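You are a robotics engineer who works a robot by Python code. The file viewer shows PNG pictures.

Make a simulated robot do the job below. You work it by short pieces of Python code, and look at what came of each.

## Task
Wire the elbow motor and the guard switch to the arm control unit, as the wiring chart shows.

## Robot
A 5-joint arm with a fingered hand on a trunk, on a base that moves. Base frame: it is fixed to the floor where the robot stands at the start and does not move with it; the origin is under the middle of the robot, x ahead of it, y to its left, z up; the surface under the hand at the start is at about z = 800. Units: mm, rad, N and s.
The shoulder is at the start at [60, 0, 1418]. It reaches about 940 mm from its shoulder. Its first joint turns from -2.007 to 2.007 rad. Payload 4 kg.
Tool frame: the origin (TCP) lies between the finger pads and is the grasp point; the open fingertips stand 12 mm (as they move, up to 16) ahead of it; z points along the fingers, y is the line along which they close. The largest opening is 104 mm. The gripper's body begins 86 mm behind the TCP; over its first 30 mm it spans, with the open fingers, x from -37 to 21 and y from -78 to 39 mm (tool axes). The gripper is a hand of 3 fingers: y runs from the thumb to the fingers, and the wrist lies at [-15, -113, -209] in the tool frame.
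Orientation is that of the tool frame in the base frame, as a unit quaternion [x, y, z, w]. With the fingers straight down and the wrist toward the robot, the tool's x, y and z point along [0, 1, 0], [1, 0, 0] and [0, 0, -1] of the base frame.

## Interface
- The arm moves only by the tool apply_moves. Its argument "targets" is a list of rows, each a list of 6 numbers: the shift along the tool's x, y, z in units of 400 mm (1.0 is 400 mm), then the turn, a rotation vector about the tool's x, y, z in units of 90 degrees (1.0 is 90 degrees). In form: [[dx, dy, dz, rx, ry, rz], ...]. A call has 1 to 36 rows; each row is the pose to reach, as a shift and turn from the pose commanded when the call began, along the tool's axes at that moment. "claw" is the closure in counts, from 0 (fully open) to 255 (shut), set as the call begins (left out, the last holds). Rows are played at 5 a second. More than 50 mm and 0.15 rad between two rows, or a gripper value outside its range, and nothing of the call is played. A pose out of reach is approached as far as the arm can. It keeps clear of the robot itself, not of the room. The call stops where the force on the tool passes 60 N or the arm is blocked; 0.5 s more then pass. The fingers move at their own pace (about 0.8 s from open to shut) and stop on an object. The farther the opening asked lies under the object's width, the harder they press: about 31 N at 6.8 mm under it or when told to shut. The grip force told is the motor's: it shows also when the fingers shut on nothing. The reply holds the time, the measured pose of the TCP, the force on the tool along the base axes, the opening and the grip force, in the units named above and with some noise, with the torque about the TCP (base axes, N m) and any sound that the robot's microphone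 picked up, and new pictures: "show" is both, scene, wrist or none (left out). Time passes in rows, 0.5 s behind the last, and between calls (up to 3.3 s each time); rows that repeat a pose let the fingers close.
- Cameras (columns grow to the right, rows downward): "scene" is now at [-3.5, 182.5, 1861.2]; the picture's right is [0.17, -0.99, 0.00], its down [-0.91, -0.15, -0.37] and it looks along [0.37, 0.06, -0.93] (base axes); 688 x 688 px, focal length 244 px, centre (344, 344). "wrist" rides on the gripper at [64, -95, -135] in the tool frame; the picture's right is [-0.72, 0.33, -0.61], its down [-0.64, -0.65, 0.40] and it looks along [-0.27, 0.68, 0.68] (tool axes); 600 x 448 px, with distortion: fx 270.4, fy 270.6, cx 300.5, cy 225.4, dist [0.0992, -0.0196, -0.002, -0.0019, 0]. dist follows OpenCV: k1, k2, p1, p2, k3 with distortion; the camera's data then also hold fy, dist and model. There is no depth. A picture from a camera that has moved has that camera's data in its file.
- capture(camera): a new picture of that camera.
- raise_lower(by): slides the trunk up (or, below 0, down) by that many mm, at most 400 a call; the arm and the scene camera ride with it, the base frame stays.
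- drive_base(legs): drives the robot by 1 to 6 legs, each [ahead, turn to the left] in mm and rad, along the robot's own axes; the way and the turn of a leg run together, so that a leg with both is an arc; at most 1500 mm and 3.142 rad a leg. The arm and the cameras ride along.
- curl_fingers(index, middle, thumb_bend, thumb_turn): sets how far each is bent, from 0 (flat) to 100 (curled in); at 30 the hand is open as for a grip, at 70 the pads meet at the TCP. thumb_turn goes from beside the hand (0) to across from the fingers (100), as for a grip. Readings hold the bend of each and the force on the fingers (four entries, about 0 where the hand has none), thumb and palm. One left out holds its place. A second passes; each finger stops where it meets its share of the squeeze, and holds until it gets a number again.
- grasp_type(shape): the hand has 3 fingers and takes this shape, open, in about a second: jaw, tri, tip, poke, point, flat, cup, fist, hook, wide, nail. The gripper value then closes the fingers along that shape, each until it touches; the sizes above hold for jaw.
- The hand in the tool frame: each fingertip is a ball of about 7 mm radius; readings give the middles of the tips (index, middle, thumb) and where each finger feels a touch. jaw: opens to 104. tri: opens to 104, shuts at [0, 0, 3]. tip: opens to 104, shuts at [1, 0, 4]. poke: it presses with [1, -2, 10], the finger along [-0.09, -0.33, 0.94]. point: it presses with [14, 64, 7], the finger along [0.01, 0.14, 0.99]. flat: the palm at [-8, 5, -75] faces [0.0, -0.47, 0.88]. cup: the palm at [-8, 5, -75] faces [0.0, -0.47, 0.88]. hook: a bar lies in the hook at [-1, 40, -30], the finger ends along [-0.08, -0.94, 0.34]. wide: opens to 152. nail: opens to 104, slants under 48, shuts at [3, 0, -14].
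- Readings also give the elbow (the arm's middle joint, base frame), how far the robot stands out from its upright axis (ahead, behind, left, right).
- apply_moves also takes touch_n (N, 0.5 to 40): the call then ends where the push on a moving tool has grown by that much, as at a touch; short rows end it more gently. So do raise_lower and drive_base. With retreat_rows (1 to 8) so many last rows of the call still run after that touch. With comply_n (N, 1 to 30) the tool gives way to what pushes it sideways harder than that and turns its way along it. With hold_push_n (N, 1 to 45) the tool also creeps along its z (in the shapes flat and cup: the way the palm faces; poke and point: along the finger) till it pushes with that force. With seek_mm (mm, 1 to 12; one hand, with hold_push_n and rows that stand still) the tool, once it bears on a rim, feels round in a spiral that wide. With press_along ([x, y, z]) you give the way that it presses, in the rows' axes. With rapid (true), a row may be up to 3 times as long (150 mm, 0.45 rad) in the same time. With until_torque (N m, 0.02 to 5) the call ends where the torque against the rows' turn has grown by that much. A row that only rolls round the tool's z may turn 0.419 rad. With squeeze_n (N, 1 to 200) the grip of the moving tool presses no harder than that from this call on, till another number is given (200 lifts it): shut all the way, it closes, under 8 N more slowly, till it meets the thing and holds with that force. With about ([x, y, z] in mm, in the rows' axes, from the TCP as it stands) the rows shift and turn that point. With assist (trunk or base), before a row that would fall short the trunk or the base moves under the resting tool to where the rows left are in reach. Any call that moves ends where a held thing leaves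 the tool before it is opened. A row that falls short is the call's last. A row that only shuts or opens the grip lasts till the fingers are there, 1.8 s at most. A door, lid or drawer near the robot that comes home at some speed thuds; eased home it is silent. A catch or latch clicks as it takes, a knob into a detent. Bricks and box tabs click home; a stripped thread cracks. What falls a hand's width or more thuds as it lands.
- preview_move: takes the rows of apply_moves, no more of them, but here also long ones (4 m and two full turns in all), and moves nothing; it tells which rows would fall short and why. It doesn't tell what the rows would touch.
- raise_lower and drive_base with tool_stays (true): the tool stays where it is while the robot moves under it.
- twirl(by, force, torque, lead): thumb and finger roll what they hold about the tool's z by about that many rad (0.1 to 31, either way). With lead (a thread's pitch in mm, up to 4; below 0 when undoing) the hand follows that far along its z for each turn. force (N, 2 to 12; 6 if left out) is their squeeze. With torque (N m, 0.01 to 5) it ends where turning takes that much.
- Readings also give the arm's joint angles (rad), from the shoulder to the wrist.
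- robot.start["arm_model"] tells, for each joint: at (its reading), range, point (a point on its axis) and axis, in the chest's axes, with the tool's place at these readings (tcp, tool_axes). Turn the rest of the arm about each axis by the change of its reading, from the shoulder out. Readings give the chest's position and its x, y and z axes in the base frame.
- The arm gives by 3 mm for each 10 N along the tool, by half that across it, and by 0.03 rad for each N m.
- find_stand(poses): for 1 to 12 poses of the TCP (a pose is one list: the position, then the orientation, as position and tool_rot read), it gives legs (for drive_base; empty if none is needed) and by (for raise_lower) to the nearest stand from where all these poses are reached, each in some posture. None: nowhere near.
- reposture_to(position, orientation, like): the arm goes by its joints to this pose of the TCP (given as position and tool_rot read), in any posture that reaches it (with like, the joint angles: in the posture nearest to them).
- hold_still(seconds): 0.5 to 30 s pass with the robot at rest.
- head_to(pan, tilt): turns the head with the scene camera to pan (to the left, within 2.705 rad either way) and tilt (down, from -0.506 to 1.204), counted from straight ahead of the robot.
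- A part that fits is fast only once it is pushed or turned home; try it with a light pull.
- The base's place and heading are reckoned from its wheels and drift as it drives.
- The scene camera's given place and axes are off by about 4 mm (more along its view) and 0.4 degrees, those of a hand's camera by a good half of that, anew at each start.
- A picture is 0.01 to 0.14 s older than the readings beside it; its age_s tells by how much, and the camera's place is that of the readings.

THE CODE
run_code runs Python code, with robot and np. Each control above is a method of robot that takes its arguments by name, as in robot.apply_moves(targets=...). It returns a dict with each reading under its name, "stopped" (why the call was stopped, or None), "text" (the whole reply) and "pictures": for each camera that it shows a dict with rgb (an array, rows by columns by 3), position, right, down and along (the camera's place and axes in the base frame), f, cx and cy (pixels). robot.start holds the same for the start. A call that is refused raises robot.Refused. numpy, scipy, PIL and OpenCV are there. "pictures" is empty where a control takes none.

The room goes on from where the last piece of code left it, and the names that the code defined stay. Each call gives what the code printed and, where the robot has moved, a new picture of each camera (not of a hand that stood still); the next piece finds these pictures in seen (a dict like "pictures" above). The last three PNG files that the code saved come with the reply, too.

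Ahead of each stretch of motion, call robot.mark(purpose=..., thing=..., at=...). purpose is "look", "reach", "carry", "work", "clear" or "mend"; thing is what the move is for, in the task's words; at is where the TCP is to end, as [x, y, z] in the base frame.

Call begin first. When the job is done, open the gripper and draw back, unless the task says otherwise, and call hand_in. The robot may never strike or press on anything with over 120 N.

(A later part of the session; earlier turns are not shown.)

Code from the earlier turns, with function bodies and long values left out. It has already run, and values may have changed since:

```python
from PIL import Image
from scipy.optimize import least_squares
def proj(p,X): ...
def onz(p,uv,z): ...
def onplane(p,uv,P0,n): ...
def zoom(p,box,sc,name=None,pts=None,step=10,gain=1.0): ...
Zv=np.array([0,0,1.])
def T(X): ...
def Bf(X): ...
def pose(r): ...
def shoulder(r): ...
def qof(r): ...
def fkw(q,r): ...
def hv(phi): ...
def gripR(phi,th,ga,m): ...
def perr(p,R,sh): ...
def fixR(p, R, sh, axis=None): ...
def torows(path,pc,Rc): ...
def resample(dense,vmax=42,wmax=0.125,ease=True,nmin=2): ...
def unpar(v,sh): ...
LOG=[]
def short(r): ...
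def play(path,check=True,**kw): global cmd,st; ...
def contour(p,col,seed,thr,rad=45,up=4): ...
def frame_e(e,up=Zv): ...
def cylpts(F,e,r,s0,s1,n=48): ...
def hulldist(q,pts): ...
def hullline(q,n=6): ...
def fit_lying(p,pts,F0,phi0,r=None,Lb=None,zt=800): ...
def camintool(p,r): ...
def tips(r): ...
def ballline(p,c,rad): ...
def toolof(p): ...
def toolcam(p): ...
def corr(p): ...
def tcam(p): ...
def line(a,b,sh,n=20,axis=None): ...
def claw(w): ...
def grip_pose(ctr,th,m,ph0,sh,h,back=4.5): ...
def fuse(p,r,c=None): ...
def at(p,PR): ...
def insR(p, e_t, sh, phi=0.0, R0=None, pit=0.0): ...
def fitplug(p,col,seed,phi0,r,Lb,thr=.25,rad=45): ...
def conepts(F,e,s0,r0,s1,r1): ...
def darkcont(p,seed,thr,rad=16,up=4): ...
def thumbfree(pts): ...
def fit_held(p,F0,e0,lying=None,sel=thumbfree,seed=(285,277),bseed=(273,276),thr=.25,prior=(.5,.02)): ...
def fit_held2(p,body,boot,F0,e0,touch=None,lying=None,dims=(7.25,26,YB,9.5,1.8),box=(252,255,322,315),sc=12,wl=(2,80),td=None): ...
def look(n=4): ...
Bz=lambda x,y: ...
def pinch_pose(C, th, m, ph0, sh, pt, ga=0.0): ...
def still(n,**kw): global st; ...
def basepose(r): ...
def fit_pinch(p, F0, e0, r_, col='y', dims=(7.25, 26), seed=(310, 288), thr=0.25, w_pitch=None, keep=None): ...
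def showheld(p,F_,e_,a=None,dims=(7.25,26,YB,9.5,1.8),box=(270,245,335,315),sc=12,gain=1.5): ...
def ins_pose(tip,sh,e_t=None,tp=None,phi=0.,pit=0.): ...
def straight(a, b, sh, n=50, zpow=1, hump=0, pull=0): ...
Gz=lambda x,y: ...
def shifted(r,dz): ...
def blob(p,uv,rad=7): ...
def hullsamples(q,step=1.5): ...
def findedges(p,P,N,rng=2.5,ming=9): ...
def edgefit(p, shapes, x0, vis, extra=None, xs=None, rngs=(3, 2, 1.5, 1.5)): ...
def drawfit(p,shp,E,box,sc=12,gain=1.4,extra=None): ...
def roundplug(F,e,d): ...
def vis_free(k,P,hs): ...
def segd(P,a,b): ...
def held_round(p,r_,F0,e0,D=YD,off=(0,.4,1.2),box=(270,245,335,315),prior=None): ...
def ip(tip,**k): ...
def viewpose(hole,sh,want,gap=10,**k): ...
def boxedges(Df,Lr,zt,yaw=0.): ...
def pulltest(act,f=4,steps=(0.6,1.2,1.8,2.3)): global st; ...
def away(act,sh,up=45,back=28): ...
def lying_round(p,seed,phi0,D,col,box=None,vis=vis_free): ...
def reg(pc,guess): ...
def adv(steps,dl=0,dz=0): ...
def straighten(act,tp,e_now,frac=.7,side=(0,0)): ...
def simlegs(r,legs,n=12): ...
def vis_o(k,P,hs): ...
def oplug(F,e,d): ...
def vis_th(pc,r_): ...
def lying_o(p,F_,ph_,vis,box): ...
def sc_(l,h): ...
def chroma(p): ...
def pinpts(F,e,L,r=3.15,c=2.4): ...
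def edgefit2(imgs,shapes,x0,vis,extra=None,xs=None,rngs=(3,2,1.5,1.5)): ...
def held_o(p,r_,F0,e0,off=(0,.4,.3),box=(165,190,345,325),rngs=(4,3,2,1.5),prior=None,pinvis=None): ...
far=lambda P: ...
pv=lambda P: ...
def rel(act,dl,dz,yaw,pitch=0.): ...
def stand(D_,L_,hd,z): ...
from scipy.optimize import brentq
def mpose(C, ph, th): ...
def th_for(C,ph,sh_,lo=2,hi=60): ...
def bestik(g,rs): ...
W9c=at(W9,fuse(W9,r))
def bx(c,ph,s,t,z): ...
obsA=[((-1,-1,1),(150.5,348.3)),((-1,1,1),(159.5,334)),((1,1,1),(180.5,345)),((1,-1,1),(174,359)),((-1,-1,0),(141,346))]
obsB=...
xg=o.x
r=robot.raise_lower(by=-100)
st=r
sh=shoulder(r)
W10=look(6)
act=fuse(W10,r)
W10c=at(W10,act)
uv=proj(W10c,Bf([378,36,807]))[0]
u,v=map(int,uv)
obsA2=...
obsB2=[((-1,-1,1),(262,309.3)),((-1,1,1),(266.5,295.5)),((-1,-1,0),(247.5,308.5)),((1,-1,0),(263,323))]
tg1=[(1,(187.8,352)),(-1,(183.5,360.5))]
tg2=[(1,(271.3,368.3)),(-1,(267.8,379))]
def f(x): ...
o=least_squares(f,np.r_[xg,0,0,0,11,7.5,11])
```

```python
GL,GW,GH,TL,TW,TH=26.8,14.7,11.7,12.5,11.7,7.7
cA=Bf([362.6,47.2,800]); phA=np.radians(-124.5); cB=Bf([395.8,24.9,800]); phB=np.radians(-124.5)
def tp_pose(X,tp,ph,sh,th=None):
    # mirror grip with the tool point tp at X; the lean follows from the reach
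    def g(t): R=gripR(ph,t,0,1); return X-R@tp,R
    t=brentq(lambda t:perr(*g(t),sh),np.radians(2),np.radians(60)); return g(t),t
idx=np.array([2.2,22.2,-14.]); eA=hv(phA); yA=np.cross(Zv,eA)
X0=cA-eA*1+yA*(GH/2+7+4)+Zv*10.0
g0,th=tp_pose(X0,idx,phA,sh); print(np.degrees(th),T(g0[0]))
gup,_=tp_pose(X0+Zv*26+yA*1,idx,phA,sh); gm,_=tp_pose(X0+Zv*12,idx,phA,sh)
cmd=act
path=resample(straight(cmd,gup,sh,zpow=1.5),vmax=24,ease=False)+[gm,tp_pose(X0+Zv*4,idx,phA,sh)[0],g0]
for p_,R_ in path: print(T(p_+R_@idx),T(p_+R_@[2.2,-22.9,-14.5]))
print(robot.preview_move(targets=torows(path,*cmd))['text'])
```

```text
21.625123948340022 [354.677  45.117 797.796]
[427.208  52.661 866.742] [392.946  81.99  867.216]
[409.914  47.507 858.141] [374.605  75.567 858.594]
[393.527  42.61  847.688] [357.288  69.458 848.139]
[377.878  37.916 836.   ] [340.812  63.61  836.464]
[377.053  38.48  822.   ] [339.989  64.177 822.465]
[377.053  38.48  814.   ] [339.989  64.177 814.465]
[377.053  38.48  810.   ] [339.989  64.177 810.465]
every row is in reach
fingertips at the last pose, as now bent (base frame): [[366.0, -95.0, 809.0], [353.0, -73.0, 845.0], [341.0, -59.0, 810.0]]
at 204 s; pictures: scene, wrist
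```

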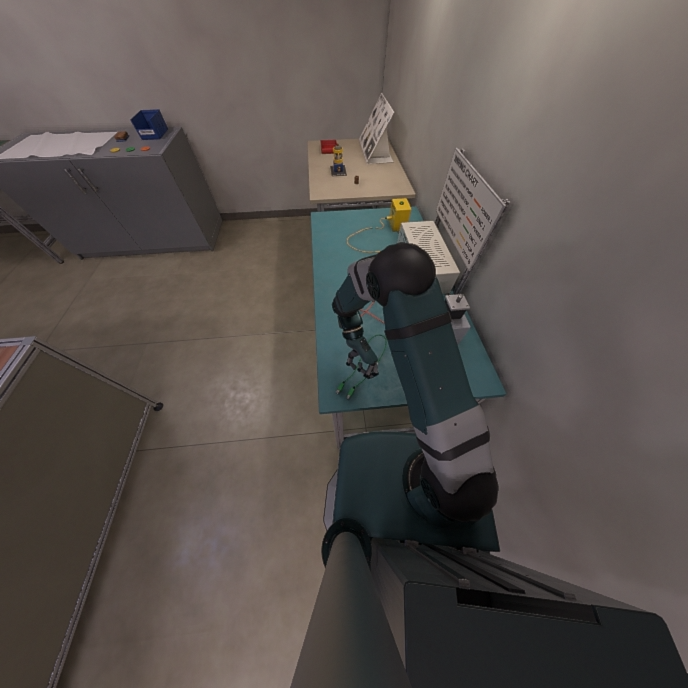

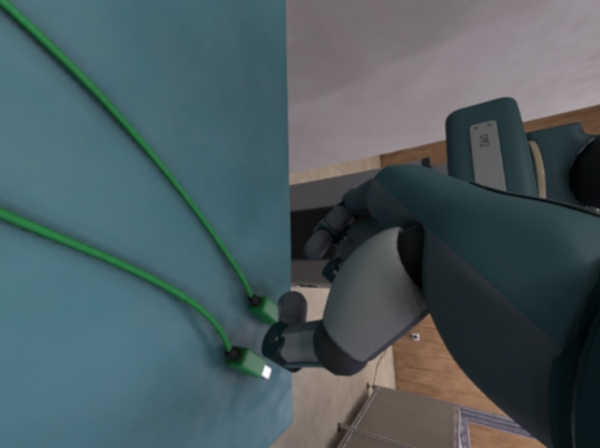

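```python
path=resample(straight(cmd,gup,sh,zpow=1.5),vmax=26,ease=True)
robot.mark(purpose='reach',thing='first plug of the green lead',at=list(map(float,g0[0])))
r=play(path,check=False)
W11=look(6); act=fuse(W11,r,cmd); W11c=at(W11,act); stW11=r
def boxpts(c,e,up,l0,l1,w,h):
    y=np.cross(up,e); return np.array([c+e*s+y*a*w/2+up*b*h/2 for s in (l0,l1) for a in (-1,1) for b in (-1,1)])
def gplug(c,e,n):   # c: middle of the body, n: the narrow direction
    return [boxpts(c,e,n,-GL/2,GL/2,GW,GH),boxpts(c,e,n,GL/2,GL/2+TL,TW,TH)]
shp=gplug(cA+Zv*GW/2,eA,yA)+gplug(cB+Zv*GW/2,hv(phB),np.cross(Zv,hv(phB)))
drawfit(W11c,shp,[],(205,200,345,330),8).save('a.png')
```

```text
t 206.3 stop: None | T [356.629  44.289 821.   ] F(T) [-0.737  0.259 -0.4  ] tq [ 0.013 -0.006  0.01 ] | w 29.4 gf 0.1 [0.1, 0.0, 0.0, 0.0, 0.0, 0.0] q [-0.693  0.885  1.761  1.225  2.555] zc 1130.8
    fingertips: [[2.2, 22.0, -13.8], [-9.2, -3.9, -47.6], [2.2, -22.9, -14.5]] / joints allow a turn about the tool's z of: [0.0, 0.0]
    err to aim (T) [ 1.138 -0.248 -2.806] rot [ 0.002  0.005 -0.004]
at 206 s; pictures: scene, wrist, a.png
```

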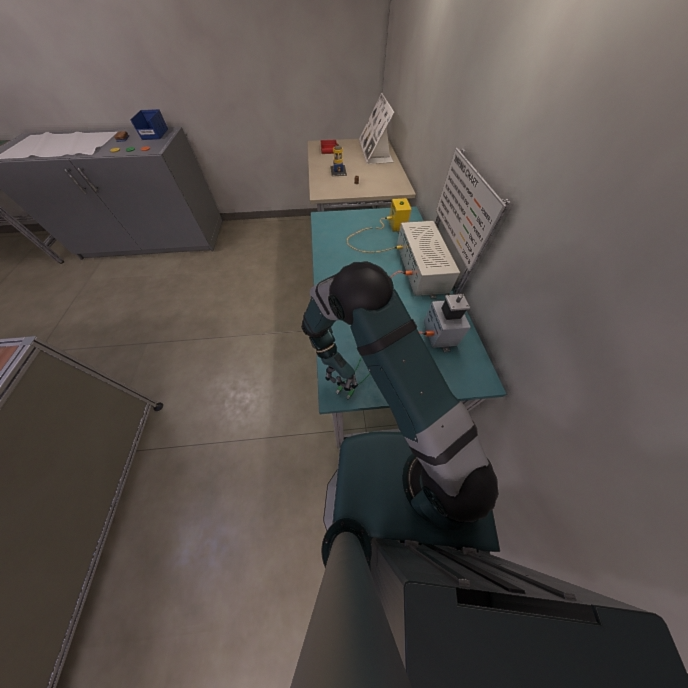

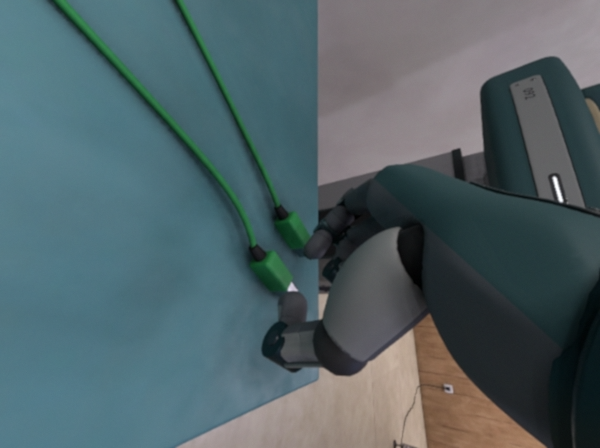

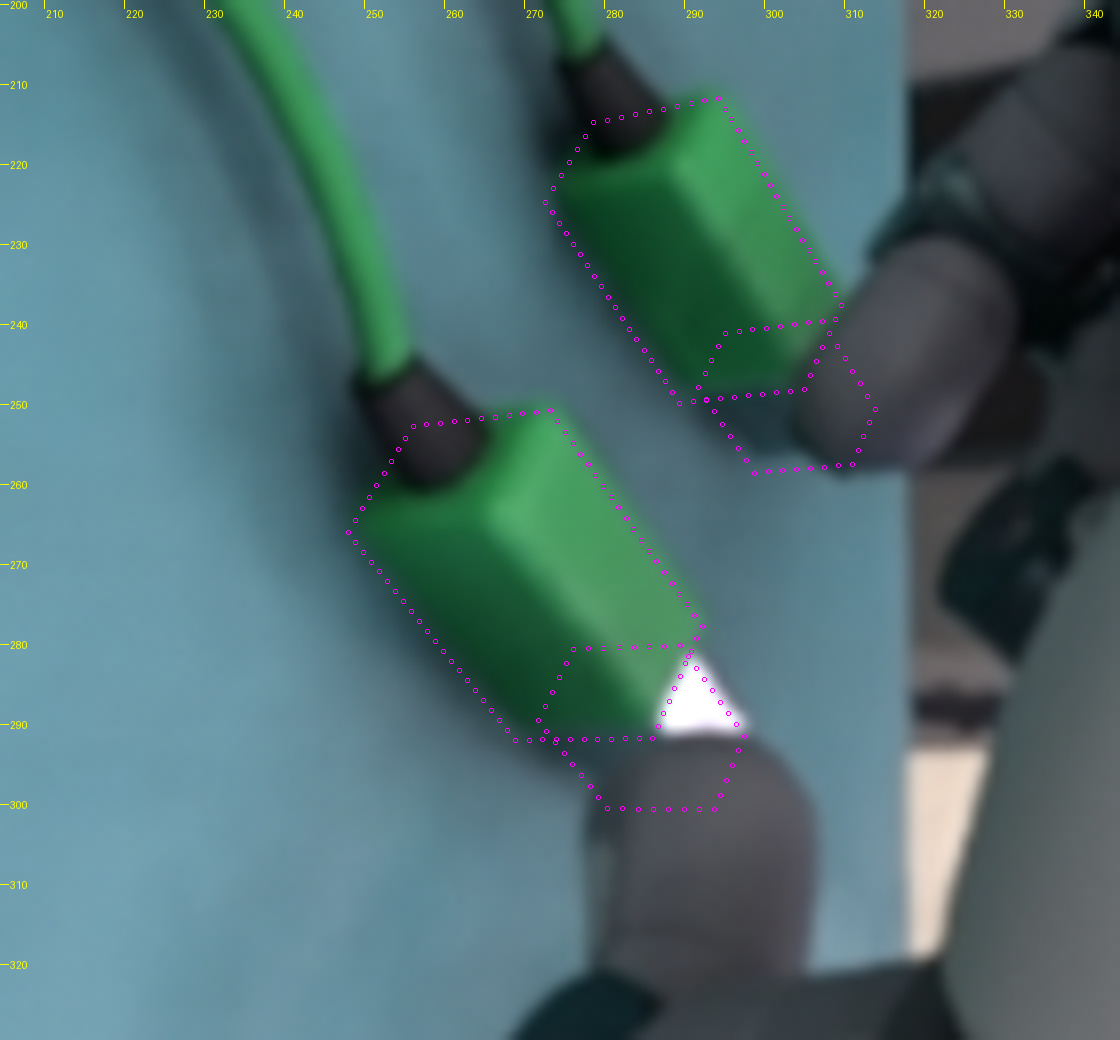

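```python
print([T(a[0]-cmd[0]) for a in (toolof(W11),pose(r),fkw(qof(r),r))])
cmd=fuse(W11,r)
path=[tp_pose(X0+Zv*k+yA*k/30,idx,phA,sh)[0] for k in (19,13,8,4,1.5,0)]
r=play(path,check=False,touch_n=3)
W12=look(6); act=fuse(W12,r); W12c=at(W12,act); stW12=r
print('index',T(act[0]+act[1]@idx),'want',T(X0),[T(a[0]-cmd[0]) for a in (toolof(W12),pose(r),fkw(qof(r),r))])
def ballpts(c,rad=7,n=200):
    k=np.arange(n)+.5; a=np.arccos(1-2*k/n); b=np.pi*(1+5**.5)*k
    return c+rad*np.c_[np.cos(b)*np.sin(a),np.sin(b)*np.sin(a),np.cos(a)]
drawfit(W12c,shp+[ballpts(act[0]+act[1]@idx)],[],(240,190,370,320),8).save('a.png')
```

```text
[array([ 2.06 ,  0.002, -1.292]), array([ 1.138, -0.248, -2.806]), array([ 1.817,  0.331, -1.731])]
t 208.0 stop: stopped in row 5: the force on the tool changed by as much as was asked; the commanded pose now lies on the row's line, as far along as the tool got | T [352.976  43.784 806.8  ] F(T) [-0.514  0.235  2.7  ] tq [-0.007 -0.067  0.01 ] | w 28.8 gf 0.1 [2.1, 0.0, 0.0, 0.1, 0.0, 0.0] q [-0.703  0.93   1.735  1.215  2.56 ] zc 1130.7
    fingertips: [[2.4, 20.8, -14.4], [-9.2, -3.9, -47.6], [2.2, -22.9, -14.5]] / touch: [[3.2, 39.1, -12.3], -, -] / joints allow a turn about the tool's z of: [0.0, 0.0] / stopped in row 5: the force on the tool changed by as much as was asked; the commanded pose now lies on the row's line, as far along as the tool got
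    err to aim (T) [-1.7   -1.333  9.004] rot [-0.003 -0.004  0.003]
index [375.677  37.093 818.912] want [377.053  38.48  810.   ] [array([-1.755, -1.639,  8.926]), array([-1.7  , -1.333,  9.004]), array([-0.58 , -1.472,  8.485])]
at 208 s; pictures: scene, wrist, a.png
```

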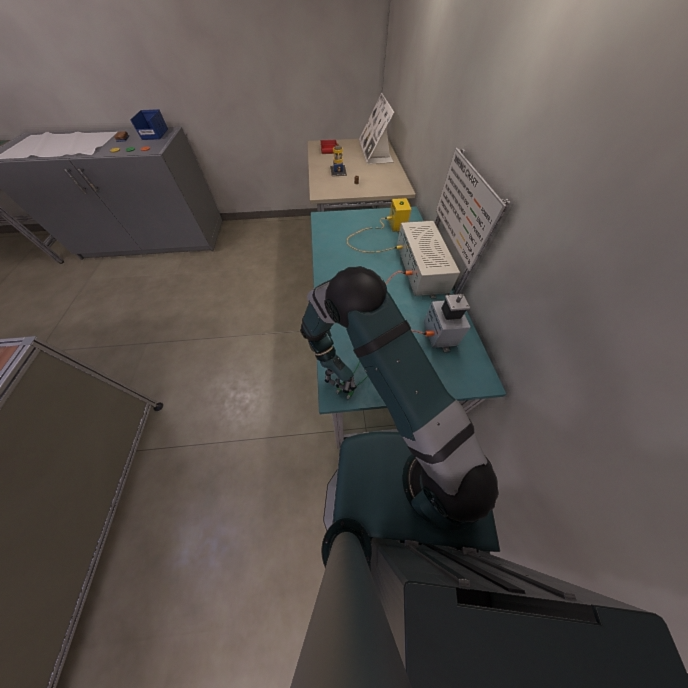

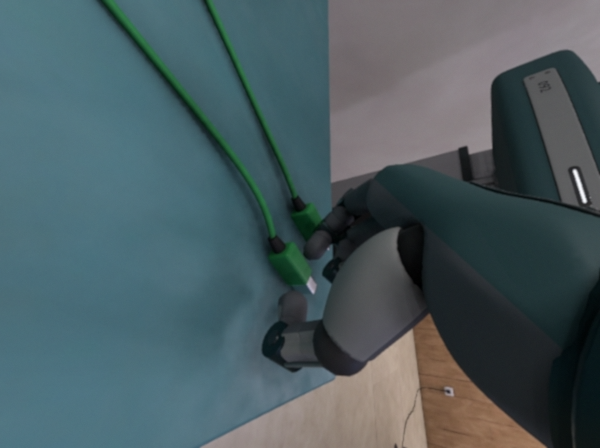

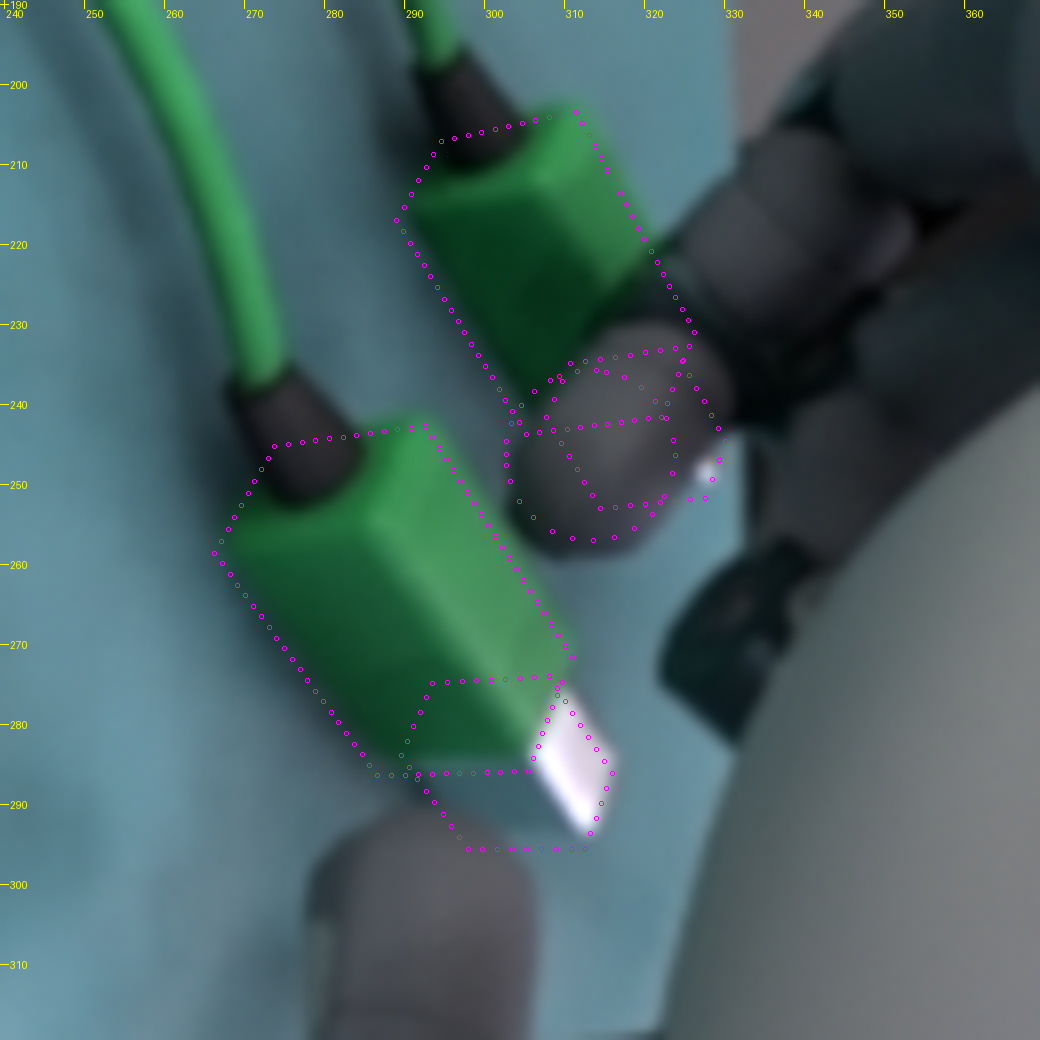

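```python
Xi=act[0]+act[1]@idx
cmd=(act[0]-Zv*0.6,act[1])
path=[tp_pose(Xi-yA*a+Zv*b-eA*c,idx,phA,sh)[0] for a,b,c in ((1.5,.6,.5),(3,-.5,1),(3.5,-2,1.3),(3.6,-3.5,1.5),(3.6,-5,1.5),(3.6,-6.3,1.5))]
robot.mark(purpose='reach',thing='first plug of the green lead',at=list(map(float,path[-1][0])))
r=play(path,check=False,touch_n=2)
W13=look(6); act=fuse(W13,r); W13c=at(W13,act); stW13=r
Xi=act[0]+act[1]@idx; print('index',T(Xi),'rel A: y',(Xi-cA)@yA,'e',(Xi-cA)@eA)
drawfit(W13c,shp+[ballpts(Xi)],[],(240,190,370,320),8).save('a.png')
```

```text
t 209.5 stop: None | T [349.359  47.773 799.9  ] F(T) [0.329 0.549 0.9  ] tq [ 0.023 -0.034  0.03 ] | w 28.4 gf 0.1 [0.3, 0.1, 0.1, 0.1, 0.0, 0.0] q [-0.703  0.948  1.716  1.21   2.564] zc 1130.8
    fingertips: [[1.7, 21.5, -13.5], [-9.2, -3.9, -47.6], [2.2, -22.9, -14.5]] / joints allow a turn about the tool's z of: [0.0, 0.0]
    err to aim (T) [-1.87   0.702 -0.461] rot [-0.002  0.002  0.001]
index [373.206  41.324 812.669] rel A: y 12.068906274904124 e -1.1644243772079
at 210 s; pictures: scene, wrist, a.png
```

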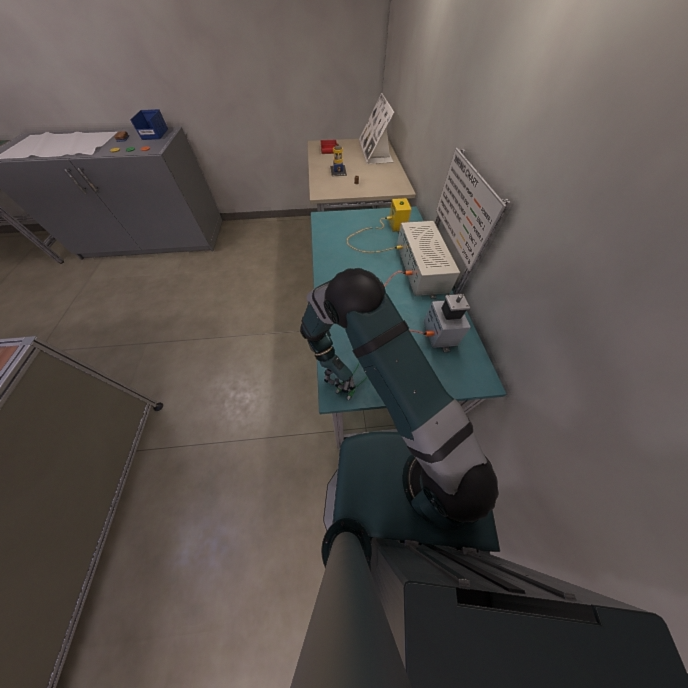

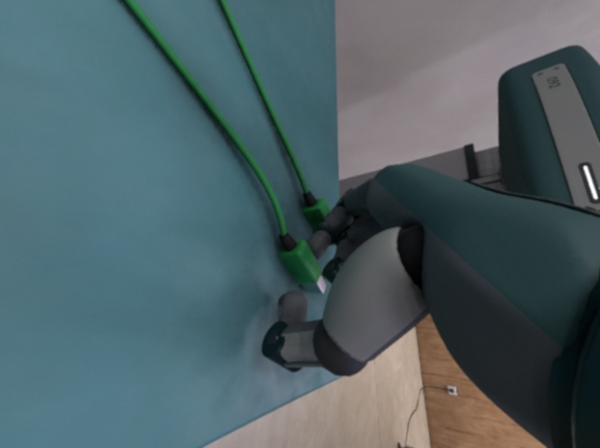

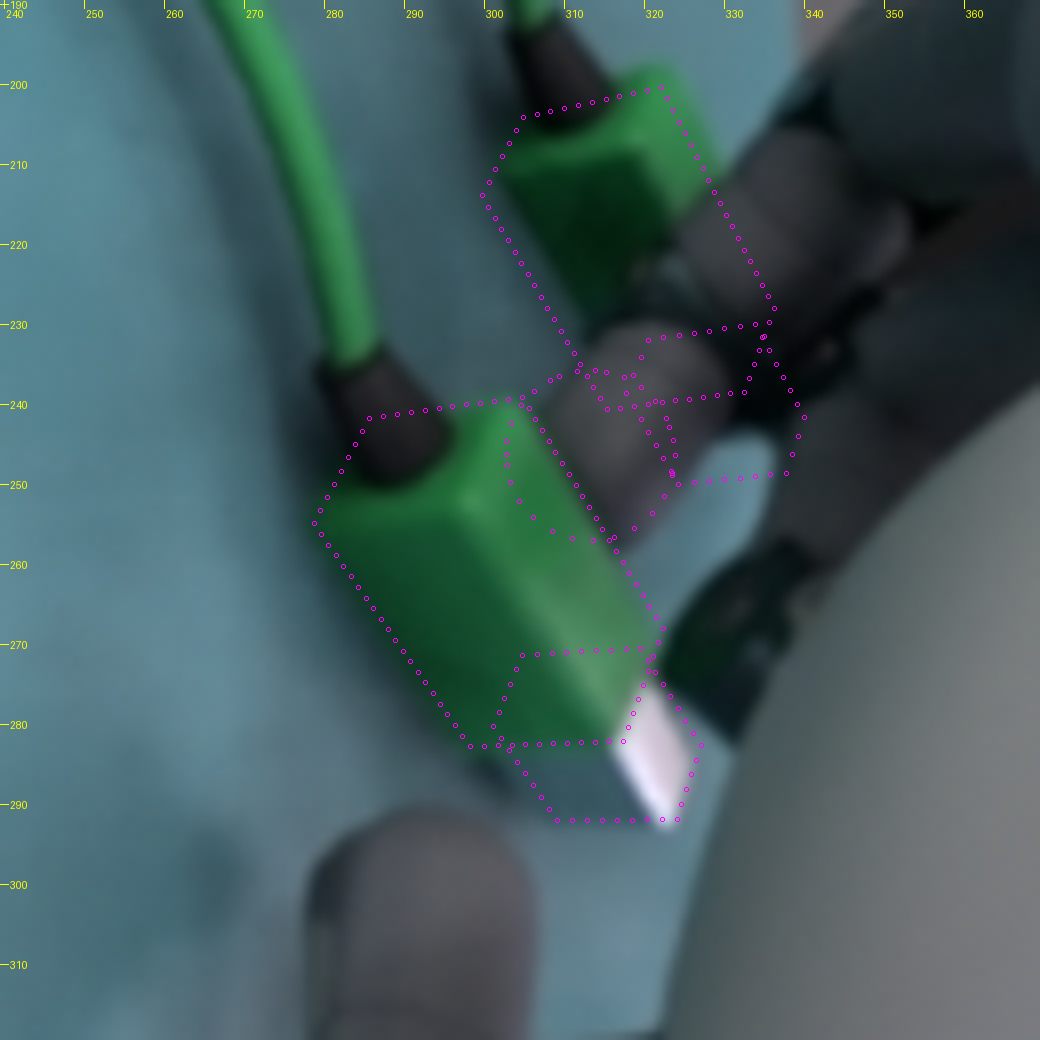

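```python
cmd=act
arc=((2.0,2.9),(4.8,5.4),(8.2,7.3),(12,8.6),(16,9.2))
path=[tp_pose(Xi-yA*a+Zv*b,idx,phA,sh)[0] for a,b in arc]
robot.mark(purpose='work',thing='first plug of the green lead (tip it flat)',at=list(map(float,path[-1][0])))
r=play(path,check=False,touch_n=4)
W14=look(6); act=fuse(W14,r); W14c=at(W14,act); stW14=r
Xi=act[0]+act[1]@idx; print('index',T(Xi),'rel A: y',(Xi-cA)@yA,'e',(Xi-cA)@eA)
shpf=gplug(cA-yA*14+Zv*GH/2,eA,Zv)
drawfit(W14c,shpf+[ballpts(Xi)],[],(230,190,360,320),8).save('a.png')
```

```text
t 211.0 stop: None | T [337.562  56.829 808.4  ] F(T) [0.142 0.479 0.5  ] tq [0.012 0.026 0.02 ] | w 28.4 gf 0.0 [0.2, 0.1, 0.1, 0.0, 0.1, 0.1] q [-0.723  0.948  1.674  1.243  2.592] zc 1130.8
    fingertips: [[1.7, 21.5, -13.5], [-9.2, -3.9, -47.6], [2.2, -22.9, -14.5]] / joints allow a turn about the tool's z of: [0.0, 0.0]
    err to aim (T) [-0.263 -0.458 -1.081] rot [ 0.001  0.004 -0.003]
index [360.849  50.217 820.419] rel A: y -3.1521573174123927 e -1.49421815487106
at 211 s; pictures: scene, wrist, a.png
```

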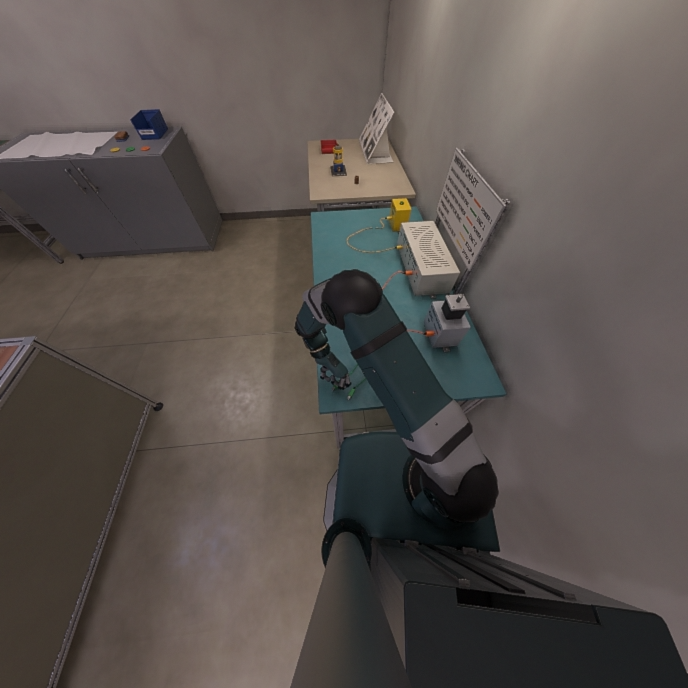

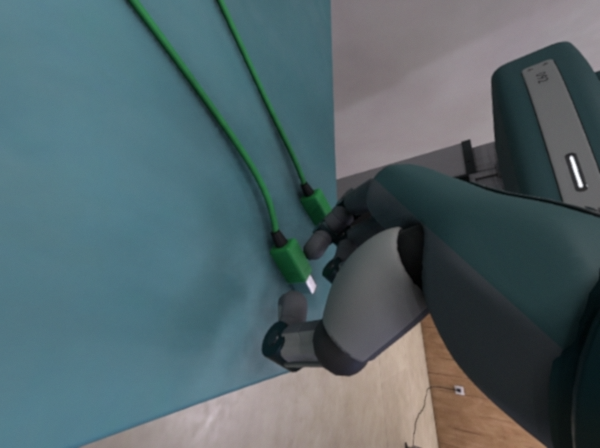

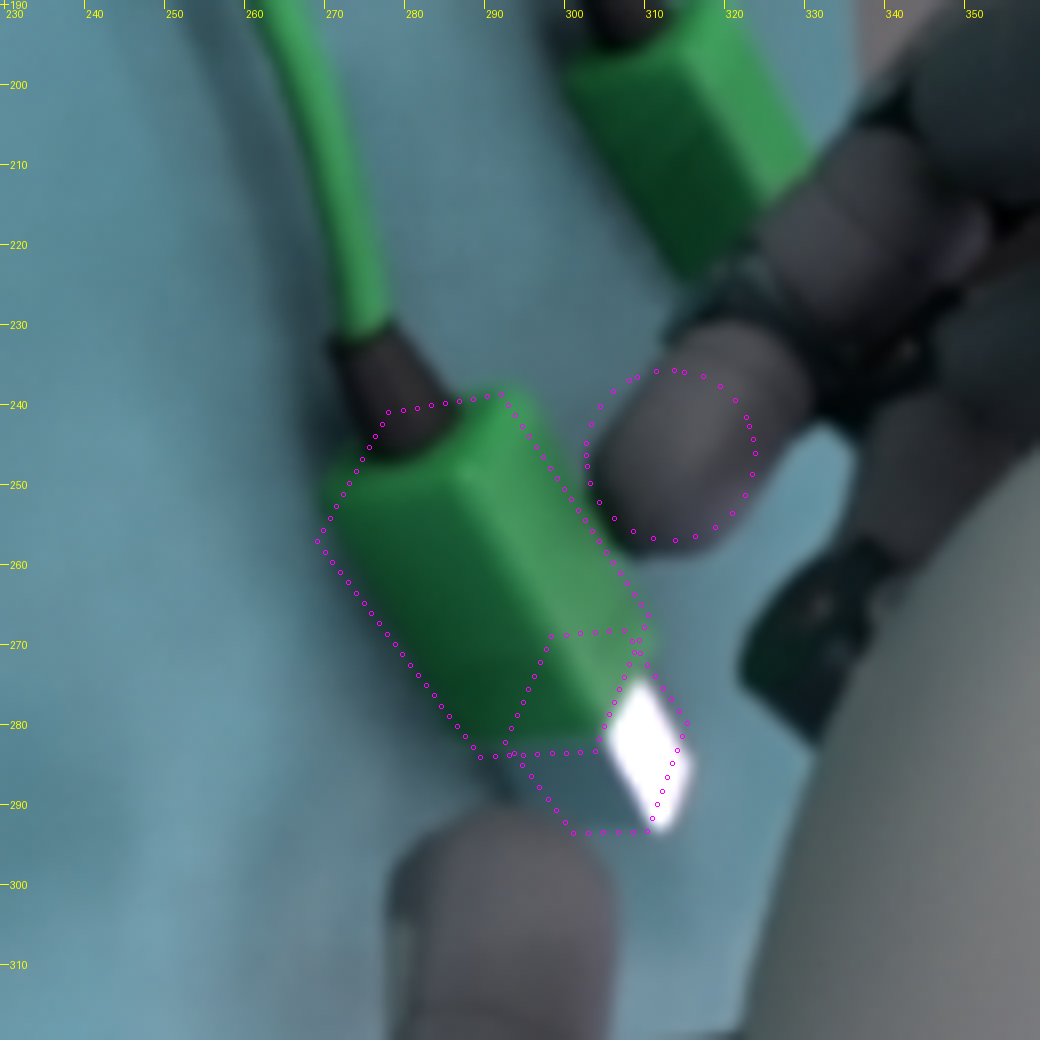

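```python
def gchroma(p):
    a=np.asarray(p['rgb'],float); q=dict(p); c=(a[...,1]-(a[...,0]+a[...,2])/2)/(a.sum(2)/3+25)*260; q['rgb']=np.stack([c]*3,-1); return q
CH=1.2
def rbox(c,e,n,l=GL,w=GW,h=GH,ch=CH):
    y=np.cross(n,e); P=[]
    for a in (-1,1):
        for b in (-1,1):
            for d in (-1,1):
                for k in ((.3,.3,1),(.3,1,.3),(1,.3,.3),(0,1,1),(1,0,1),(1,1,0)):
                    P.append(c+e*a*(l/2-ch*k[0])+y*b*(w/2-ch*k[1])+n*d*(h/2-ch*k[2]))
    return np.array(P)
def boot(c,e): return np.r_[cylpts(c-e*(GL/2+.5),e,4.6,0,.5),cylpts(c-e*(GL/2+9),e,3.1,0,.5)]
def lying_g(pc,c0,ph0,roll,r_,free=False,box=None,occl=None):
    def un(x):
        e=hv(x[2]); ro=x[3] if free else roll; n=Zv*np.cos(ro)+np.cross(Zv,e)*np.sin(ro)
        return Bf([x[0],x[1],800+GH/2*abs(np.cos(ro))+GW/2*abs(np.sin(ro))]),e,n
    shp=lambda x:[rbox(*un(x))]
    tb=proj(tcam(pc),r_['fingertips'][2])[0]; ti=proj(tcam(pc),r_['fingertips'][0])[0]
    c,e,n=un(np.r_[T(c0)[:2],ph0,roll]); bt=proj(pc,boot(c,e)); tg=proj(pc,gplug(c,e,n)[1])
    def vis(k,P,hs):
        m=(segd(P,tb,tb+[0,30])>16.5)&(hulldist(bt,P)>2.5)&(P[:,0]<320+abs(P[:,1]-272)*.6)
        if occl!='noindex': m&=segd(P,ti,ti+[25,-30])>13.5
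        return m
    x,sd,E,res=edgefit(gchroma(pc),shp,np.r_[T(c0)[:2],ph0,roll],vis,xs=[1,1,.05,.05],rngs=(5,4,3,2,1.5),extra=lambda x:[(x[3]-roll)*(.01 if free else 100)])
    c,e,n=un(x); d=hulldist(proj(pc,shp(x)[0]),E)
    print('c',T(c),'ph %.1f roll %.1f'%tuple(np.degrees(x[2:4])),'rms %.2f'%np.sqrt(np.mean(d**2)),len(E))
    u,v=proj(pc,c)[0].astype(int)
    return c,e,n,x[2],drawfit(pc,shp(x)+[gplug(c,e,n)[1],boot(c,e)],E,box or (u-45,v-50,u+45,v+50),6)
ims=[]
ims.append(lying_g(W11c,cA,phA,np.pi/2,stW11)[-1])
for ro in (0,np.pi/2): o=lying_g(W14c,cA-yA*13,phA,ro,stW14); ims.append(o[-1])
cA2,eA2,nA2,phA2,_=o
I=Image.new('RGB',(1620,600))
for i,im in enumerate(ims): I.paste(im,(540*i,0))
I.save('a.png')
```

```text
c [363.554  46.487 807.35 ] ph -128.5 roll 90.0 rms 0.62 60
c [352.061  56.08  805.85 ] ph -130.7 roll 0.0 rms 0.57 43
c [351.311  57.484 807.35 ] ph -133.2 roll 90.0 rms 0.50 62
at 211 s; pictures: a.png
```

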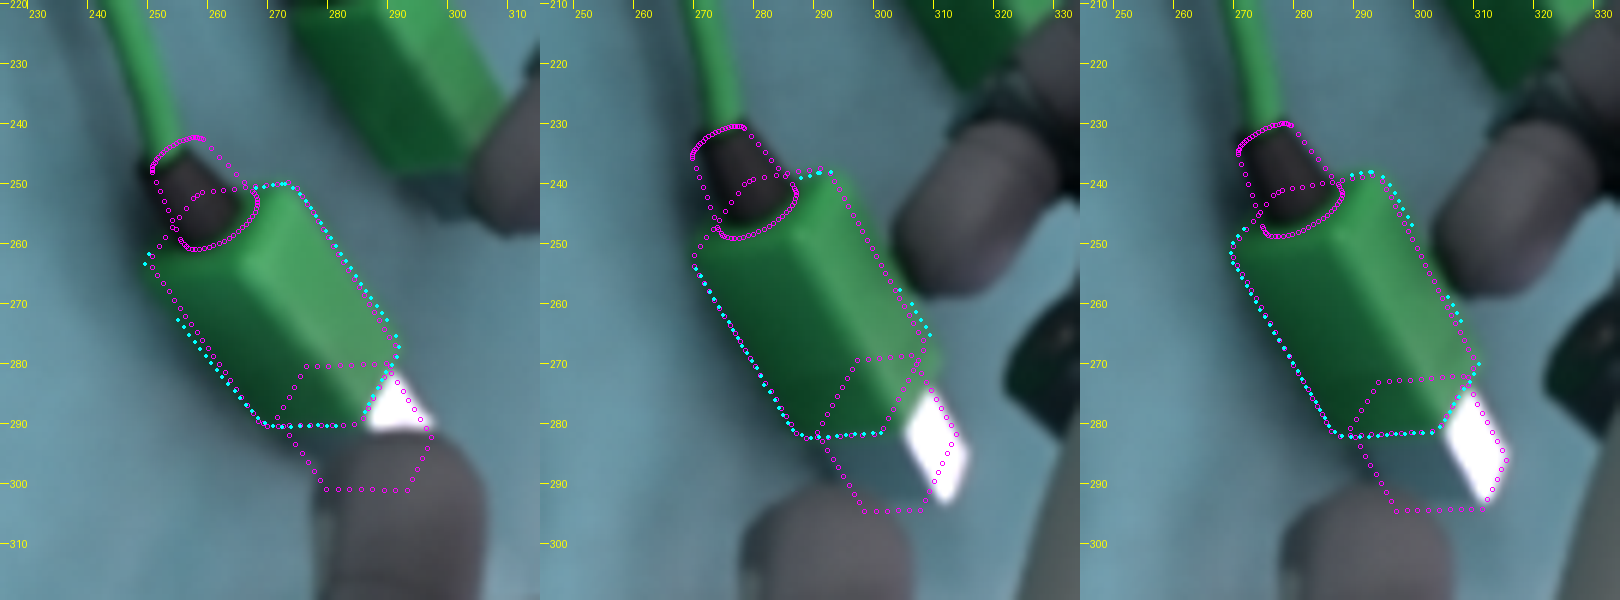

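```python
cA=Bf([351.3,57.3,800]); phA=np.radians(-130.5); eA=hv(phA); yA=np.cross(Zv,eA)
idw=np.array([5.5,58.5,3.2])
X0=cA-eA*1+yA*(GH/2+7+4)+Zv*12.5
gup,th=tp_pose(X0+Zv*16,idw,phA,sh); print(np.degrees(th),T(gup[0]),T(act[0]))
cmd=act
mid=(act[0]+Zv*18-yA*8,fixR(act[0]+Zv*18-yA*8,act[1],sh,Zv))
robot.mark(purpose='mend',thing='first plug of the green lead (tip it flat)',at=list(map(float,gup[0]-Zv*16)))
r=play([(act[0]+Zv*8,act[1]),mid],check=False)
path=resample(straight(cmd,gup,sh),vmax=10,nmin=4)
r=play(path,check=False,claw=0)
W15=look(6); act=fuse(W15,r); W15c=at(W15,act); stW15=r
ft=np.array(r['fingertips']); print([T(act[0]+act[1]@t) for t in ft],T(X0))
drawfit(W15c,gplug(cA+Zv*GW/2,eA,yA)+[ballpts(act[0]+act[1]@ft[0])],[],(230,150,380,290),7).save('a.png')
```

```text
13.238821405379317 [317.277  81.596 832.875] [338.645  57.143 808.062]
t 211.9 stop: None | T [329.409  62.972 826.1  ] F(T) [-0.292  0.211  0.7  ] tq [-0.006 -0.013 -0.02 ] | w 28.4 gf 0.1 [0.0, 0.0, 0.0, 0.0, 0.0, 0.0] q [-0.731  0.918  1.655  1.29   2.599] zc 1130.7
    fingertips: [[1.7, 21.5, -13.5], [-9.2, -3.9, -47.6], [2.2, -22.9, -14.5]] / joints allow a turn about the tool's z of: [0.0, 0.0]
    err to aim (T) [-3.152  0.633  0.038] rot [ 0.002 -0.003 -0.005]
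t 213.2 stop: None | T [315.145  81.246 833.8  ] F(T) [ 0.691  0.15  -0.1  ] tq [ 0.022 -0.002  0.   ] | w 98.1 gf 0.0 [0.0, 0.0, 0.0, 0.0, 0.0, 0.1] q [-0.756  0.922  1.597  1.304  2.773] zc 1130.8
    fingertips: [[-0.1, 58.8, 1.7], [-9.2, -3.9, -47.6], [0.3, -60.0, 0.9]] / joints allow a turn about the tool's z of: [0.0, 0.0]
    err to aim (T) [-2.132 -0.35   0.925] rot [ 0.    -0.001 -0.003]
[array([360.194,  42.563, 832.14 ]), array([314.049,  85.283, 882.043]), array([270.43 , 120.387, 832.498])] [364.762  47.117 812.5  ]
at 213 s; pictures: scene, wrist, a.png
```

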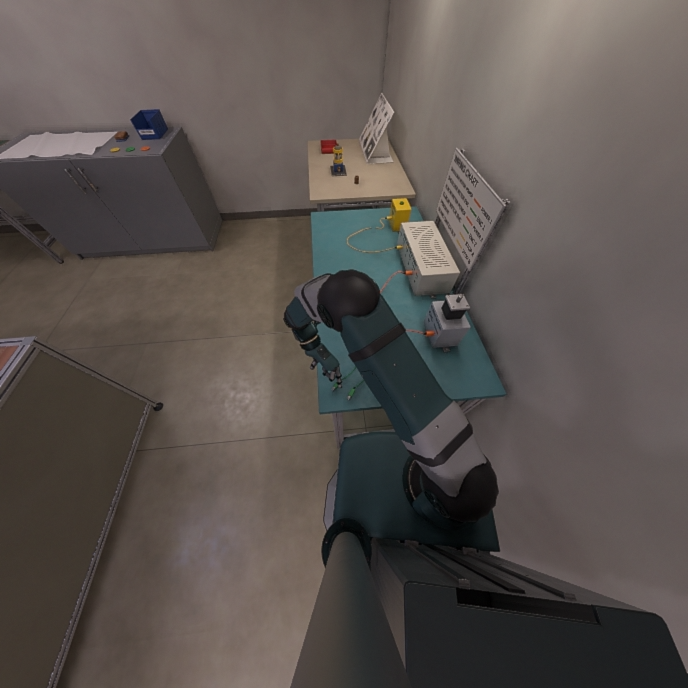

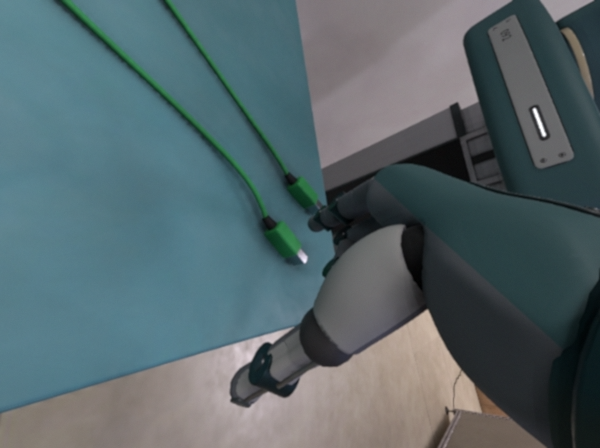

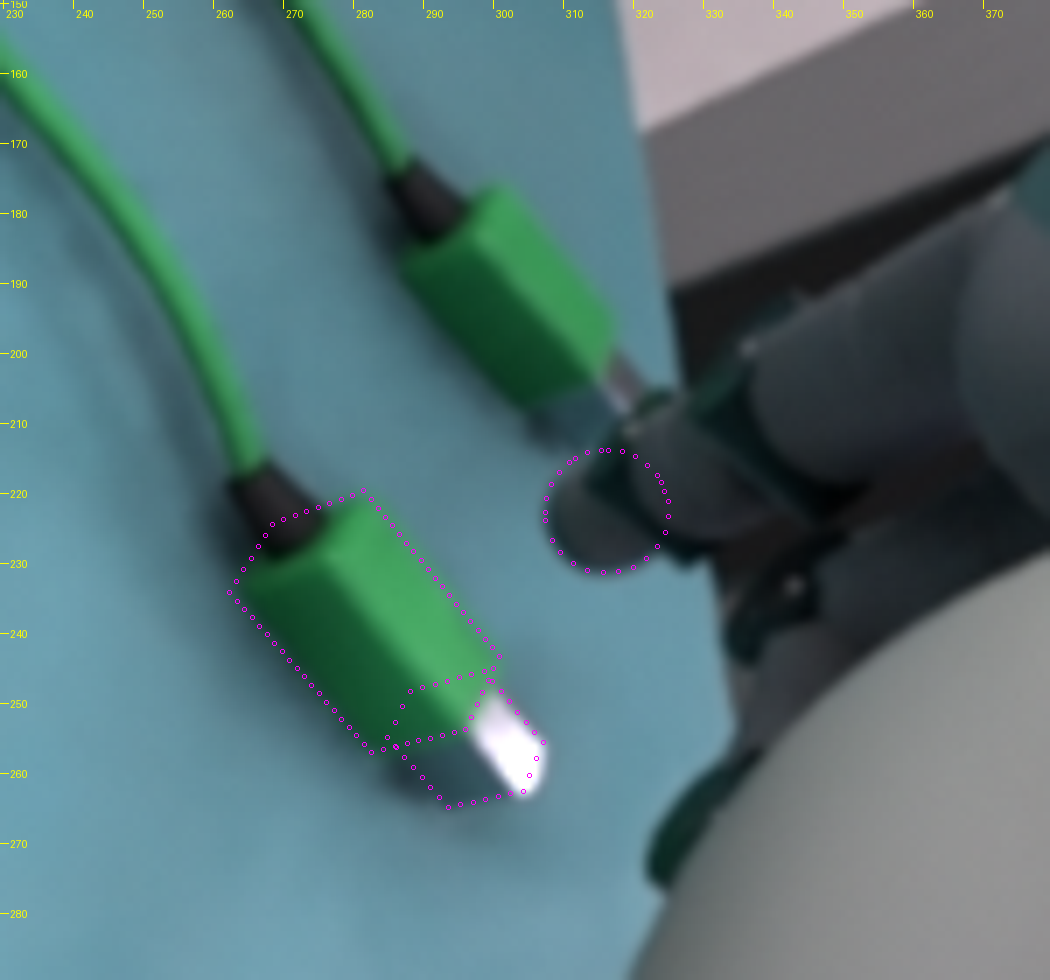

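```python
for uv in ((324,218),(341,206),(316,222.5)): print(onplane(tcam(W15),uv,np.array([0.5,0,0]),np.array([1.,0,0])))
def fitcorners(pc,obs,x0,w,h,dz=0.):
    f=lambda x:np.concatenate([proj(pc,bx(x[:2],x[2],s,t*w/2,z+dz))[0]-uv for (s,t,z),uv in obs])
    o=least_squares(f,x0); print('c',o.x[:2],'ph %.1f'%np.degrees(o.x[2]),np.round(o.fun,1)); return o.x
zoom(W15,(255,210,320,275),15,'a.png',step=5,gain=1.5)
```

```text
[ 0.5   56.83  -8.932]
[  0.5    58.844 -26.377]
[ 0.5   57.736  0.825]
at 213 s; pictures: a.png
```

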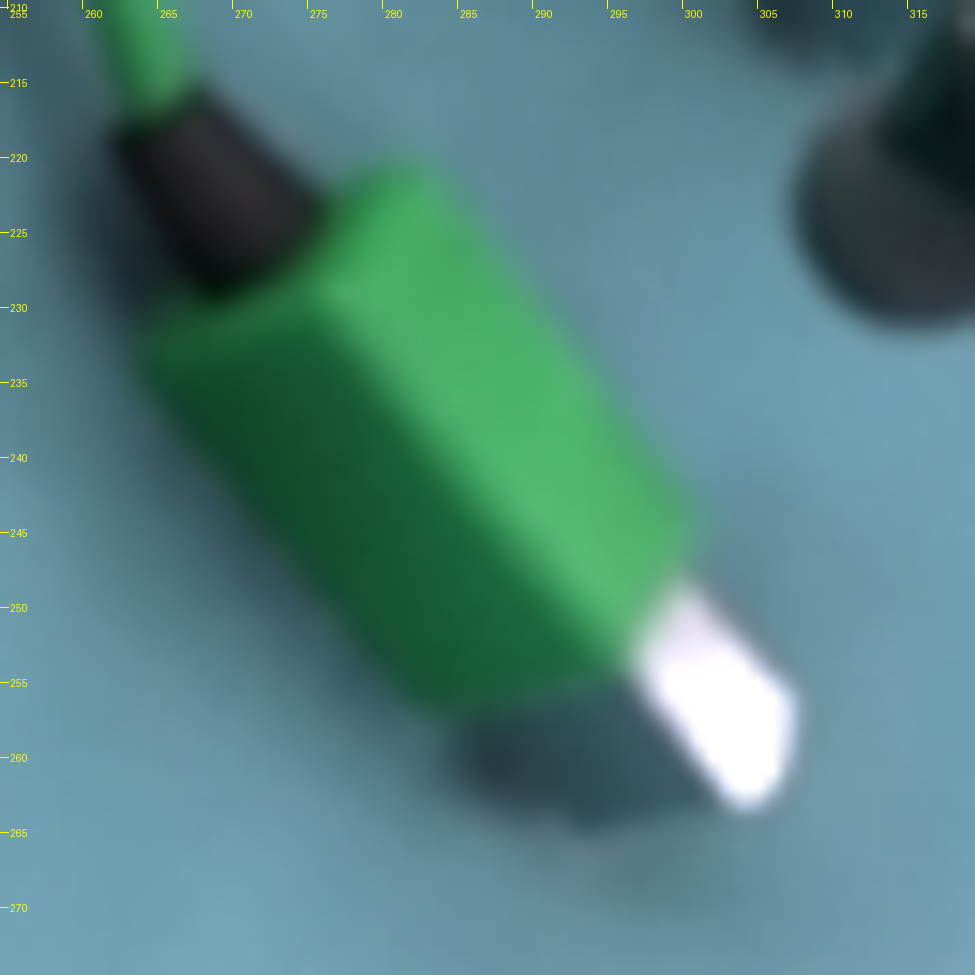

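```python
xA=fitcorners(W15c,[((-GL/2,-1,GW),(275.5,229)),((-GL/2,1,GW),(282.5,219.5)),((GL/2,1,GW),(301,244)),((GL/2,-1,GW),(296,254)),((-GL/2,-1,0),(263,233.5)),((GL/2,-1,0),(283.5,257.5))],[351,57,phA],GH,GW)
cA=Bf([xA[0],xA[1],800]); phA=xA[2]; eA=hv(phA); yA=np.cross(Zv,eA)
idw=np.array([0.2,58.6,1.6]); cmd=act
Xc=cA-eA*1+yA*(GH/2+7)+Zv*12.0
print(T(act[0]+act[1]@idw),T(Xc))
way=((-5,14),(-5,9),(-4.6,4.5),(-4,1.5),(-2,0),(0,0),(1.5,.3),(3.5,2.8),(5.9,5.0),(8.7,6.7))
path=[tp_pose(Xc-yA*a+Zv*b,idw,phA,sh)[0] for a,b in way]
robot.mark(purpose='work',thing='first plug of the green lead (tip it flat)',at=list(map(float,path[-1][0])))
r=play(path,check=False,touch_n=4)
W16=look(4); act=fuse(W16,r); W16c=at(W16,act); stW16=r
Xi=act[0]+act[1]@idw; print('index',T(Xi),'rel A: y',(Xi-cA)@yA,'e',(Xi-cA)@eA)
zoom(W16,(265,185,345,265),12,'a.png',step=5,gain=1.5)
```

```text
c [351.289  56.807] ph -132.5 [ 0.7  0.1 -0.2  0.   0.2 -0.1  0.1 -0.  -0.1  0.1 -0.8 -0.2]
[360.247  42.932 832.169] [361.432  48.856 812.   ]
t 215.8 stop: None | T [310.76   95.619 821.1  ] F(T) [-0.022  0.632 -0.8  ] tq [ 0.022 -0.002  0.01 ] | w 98.1 gf 0.1 [0.1, 0.0, 0.0, 0.0, 0.1, 0.1] q [-0.749  0.963  1.545  1.295  2.805] zc 1130.8
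    fingertips: [[-0.1, 58.8, 1.7], [-9.2, -3.9, -47.6], [0.3, -60.0, 0.9]] / joints allow a turn about the tool's z of: [0.0, 0.0]
    err to aim (T) [-1.171  1.168  0.793] rot [0.006 0.008 0.003]
index [355.006  55.899 818.673] rel A: y 3.352712254639345 e -1.8447468498942705
at 216 s; pictures: scene, wrist, a.png
```

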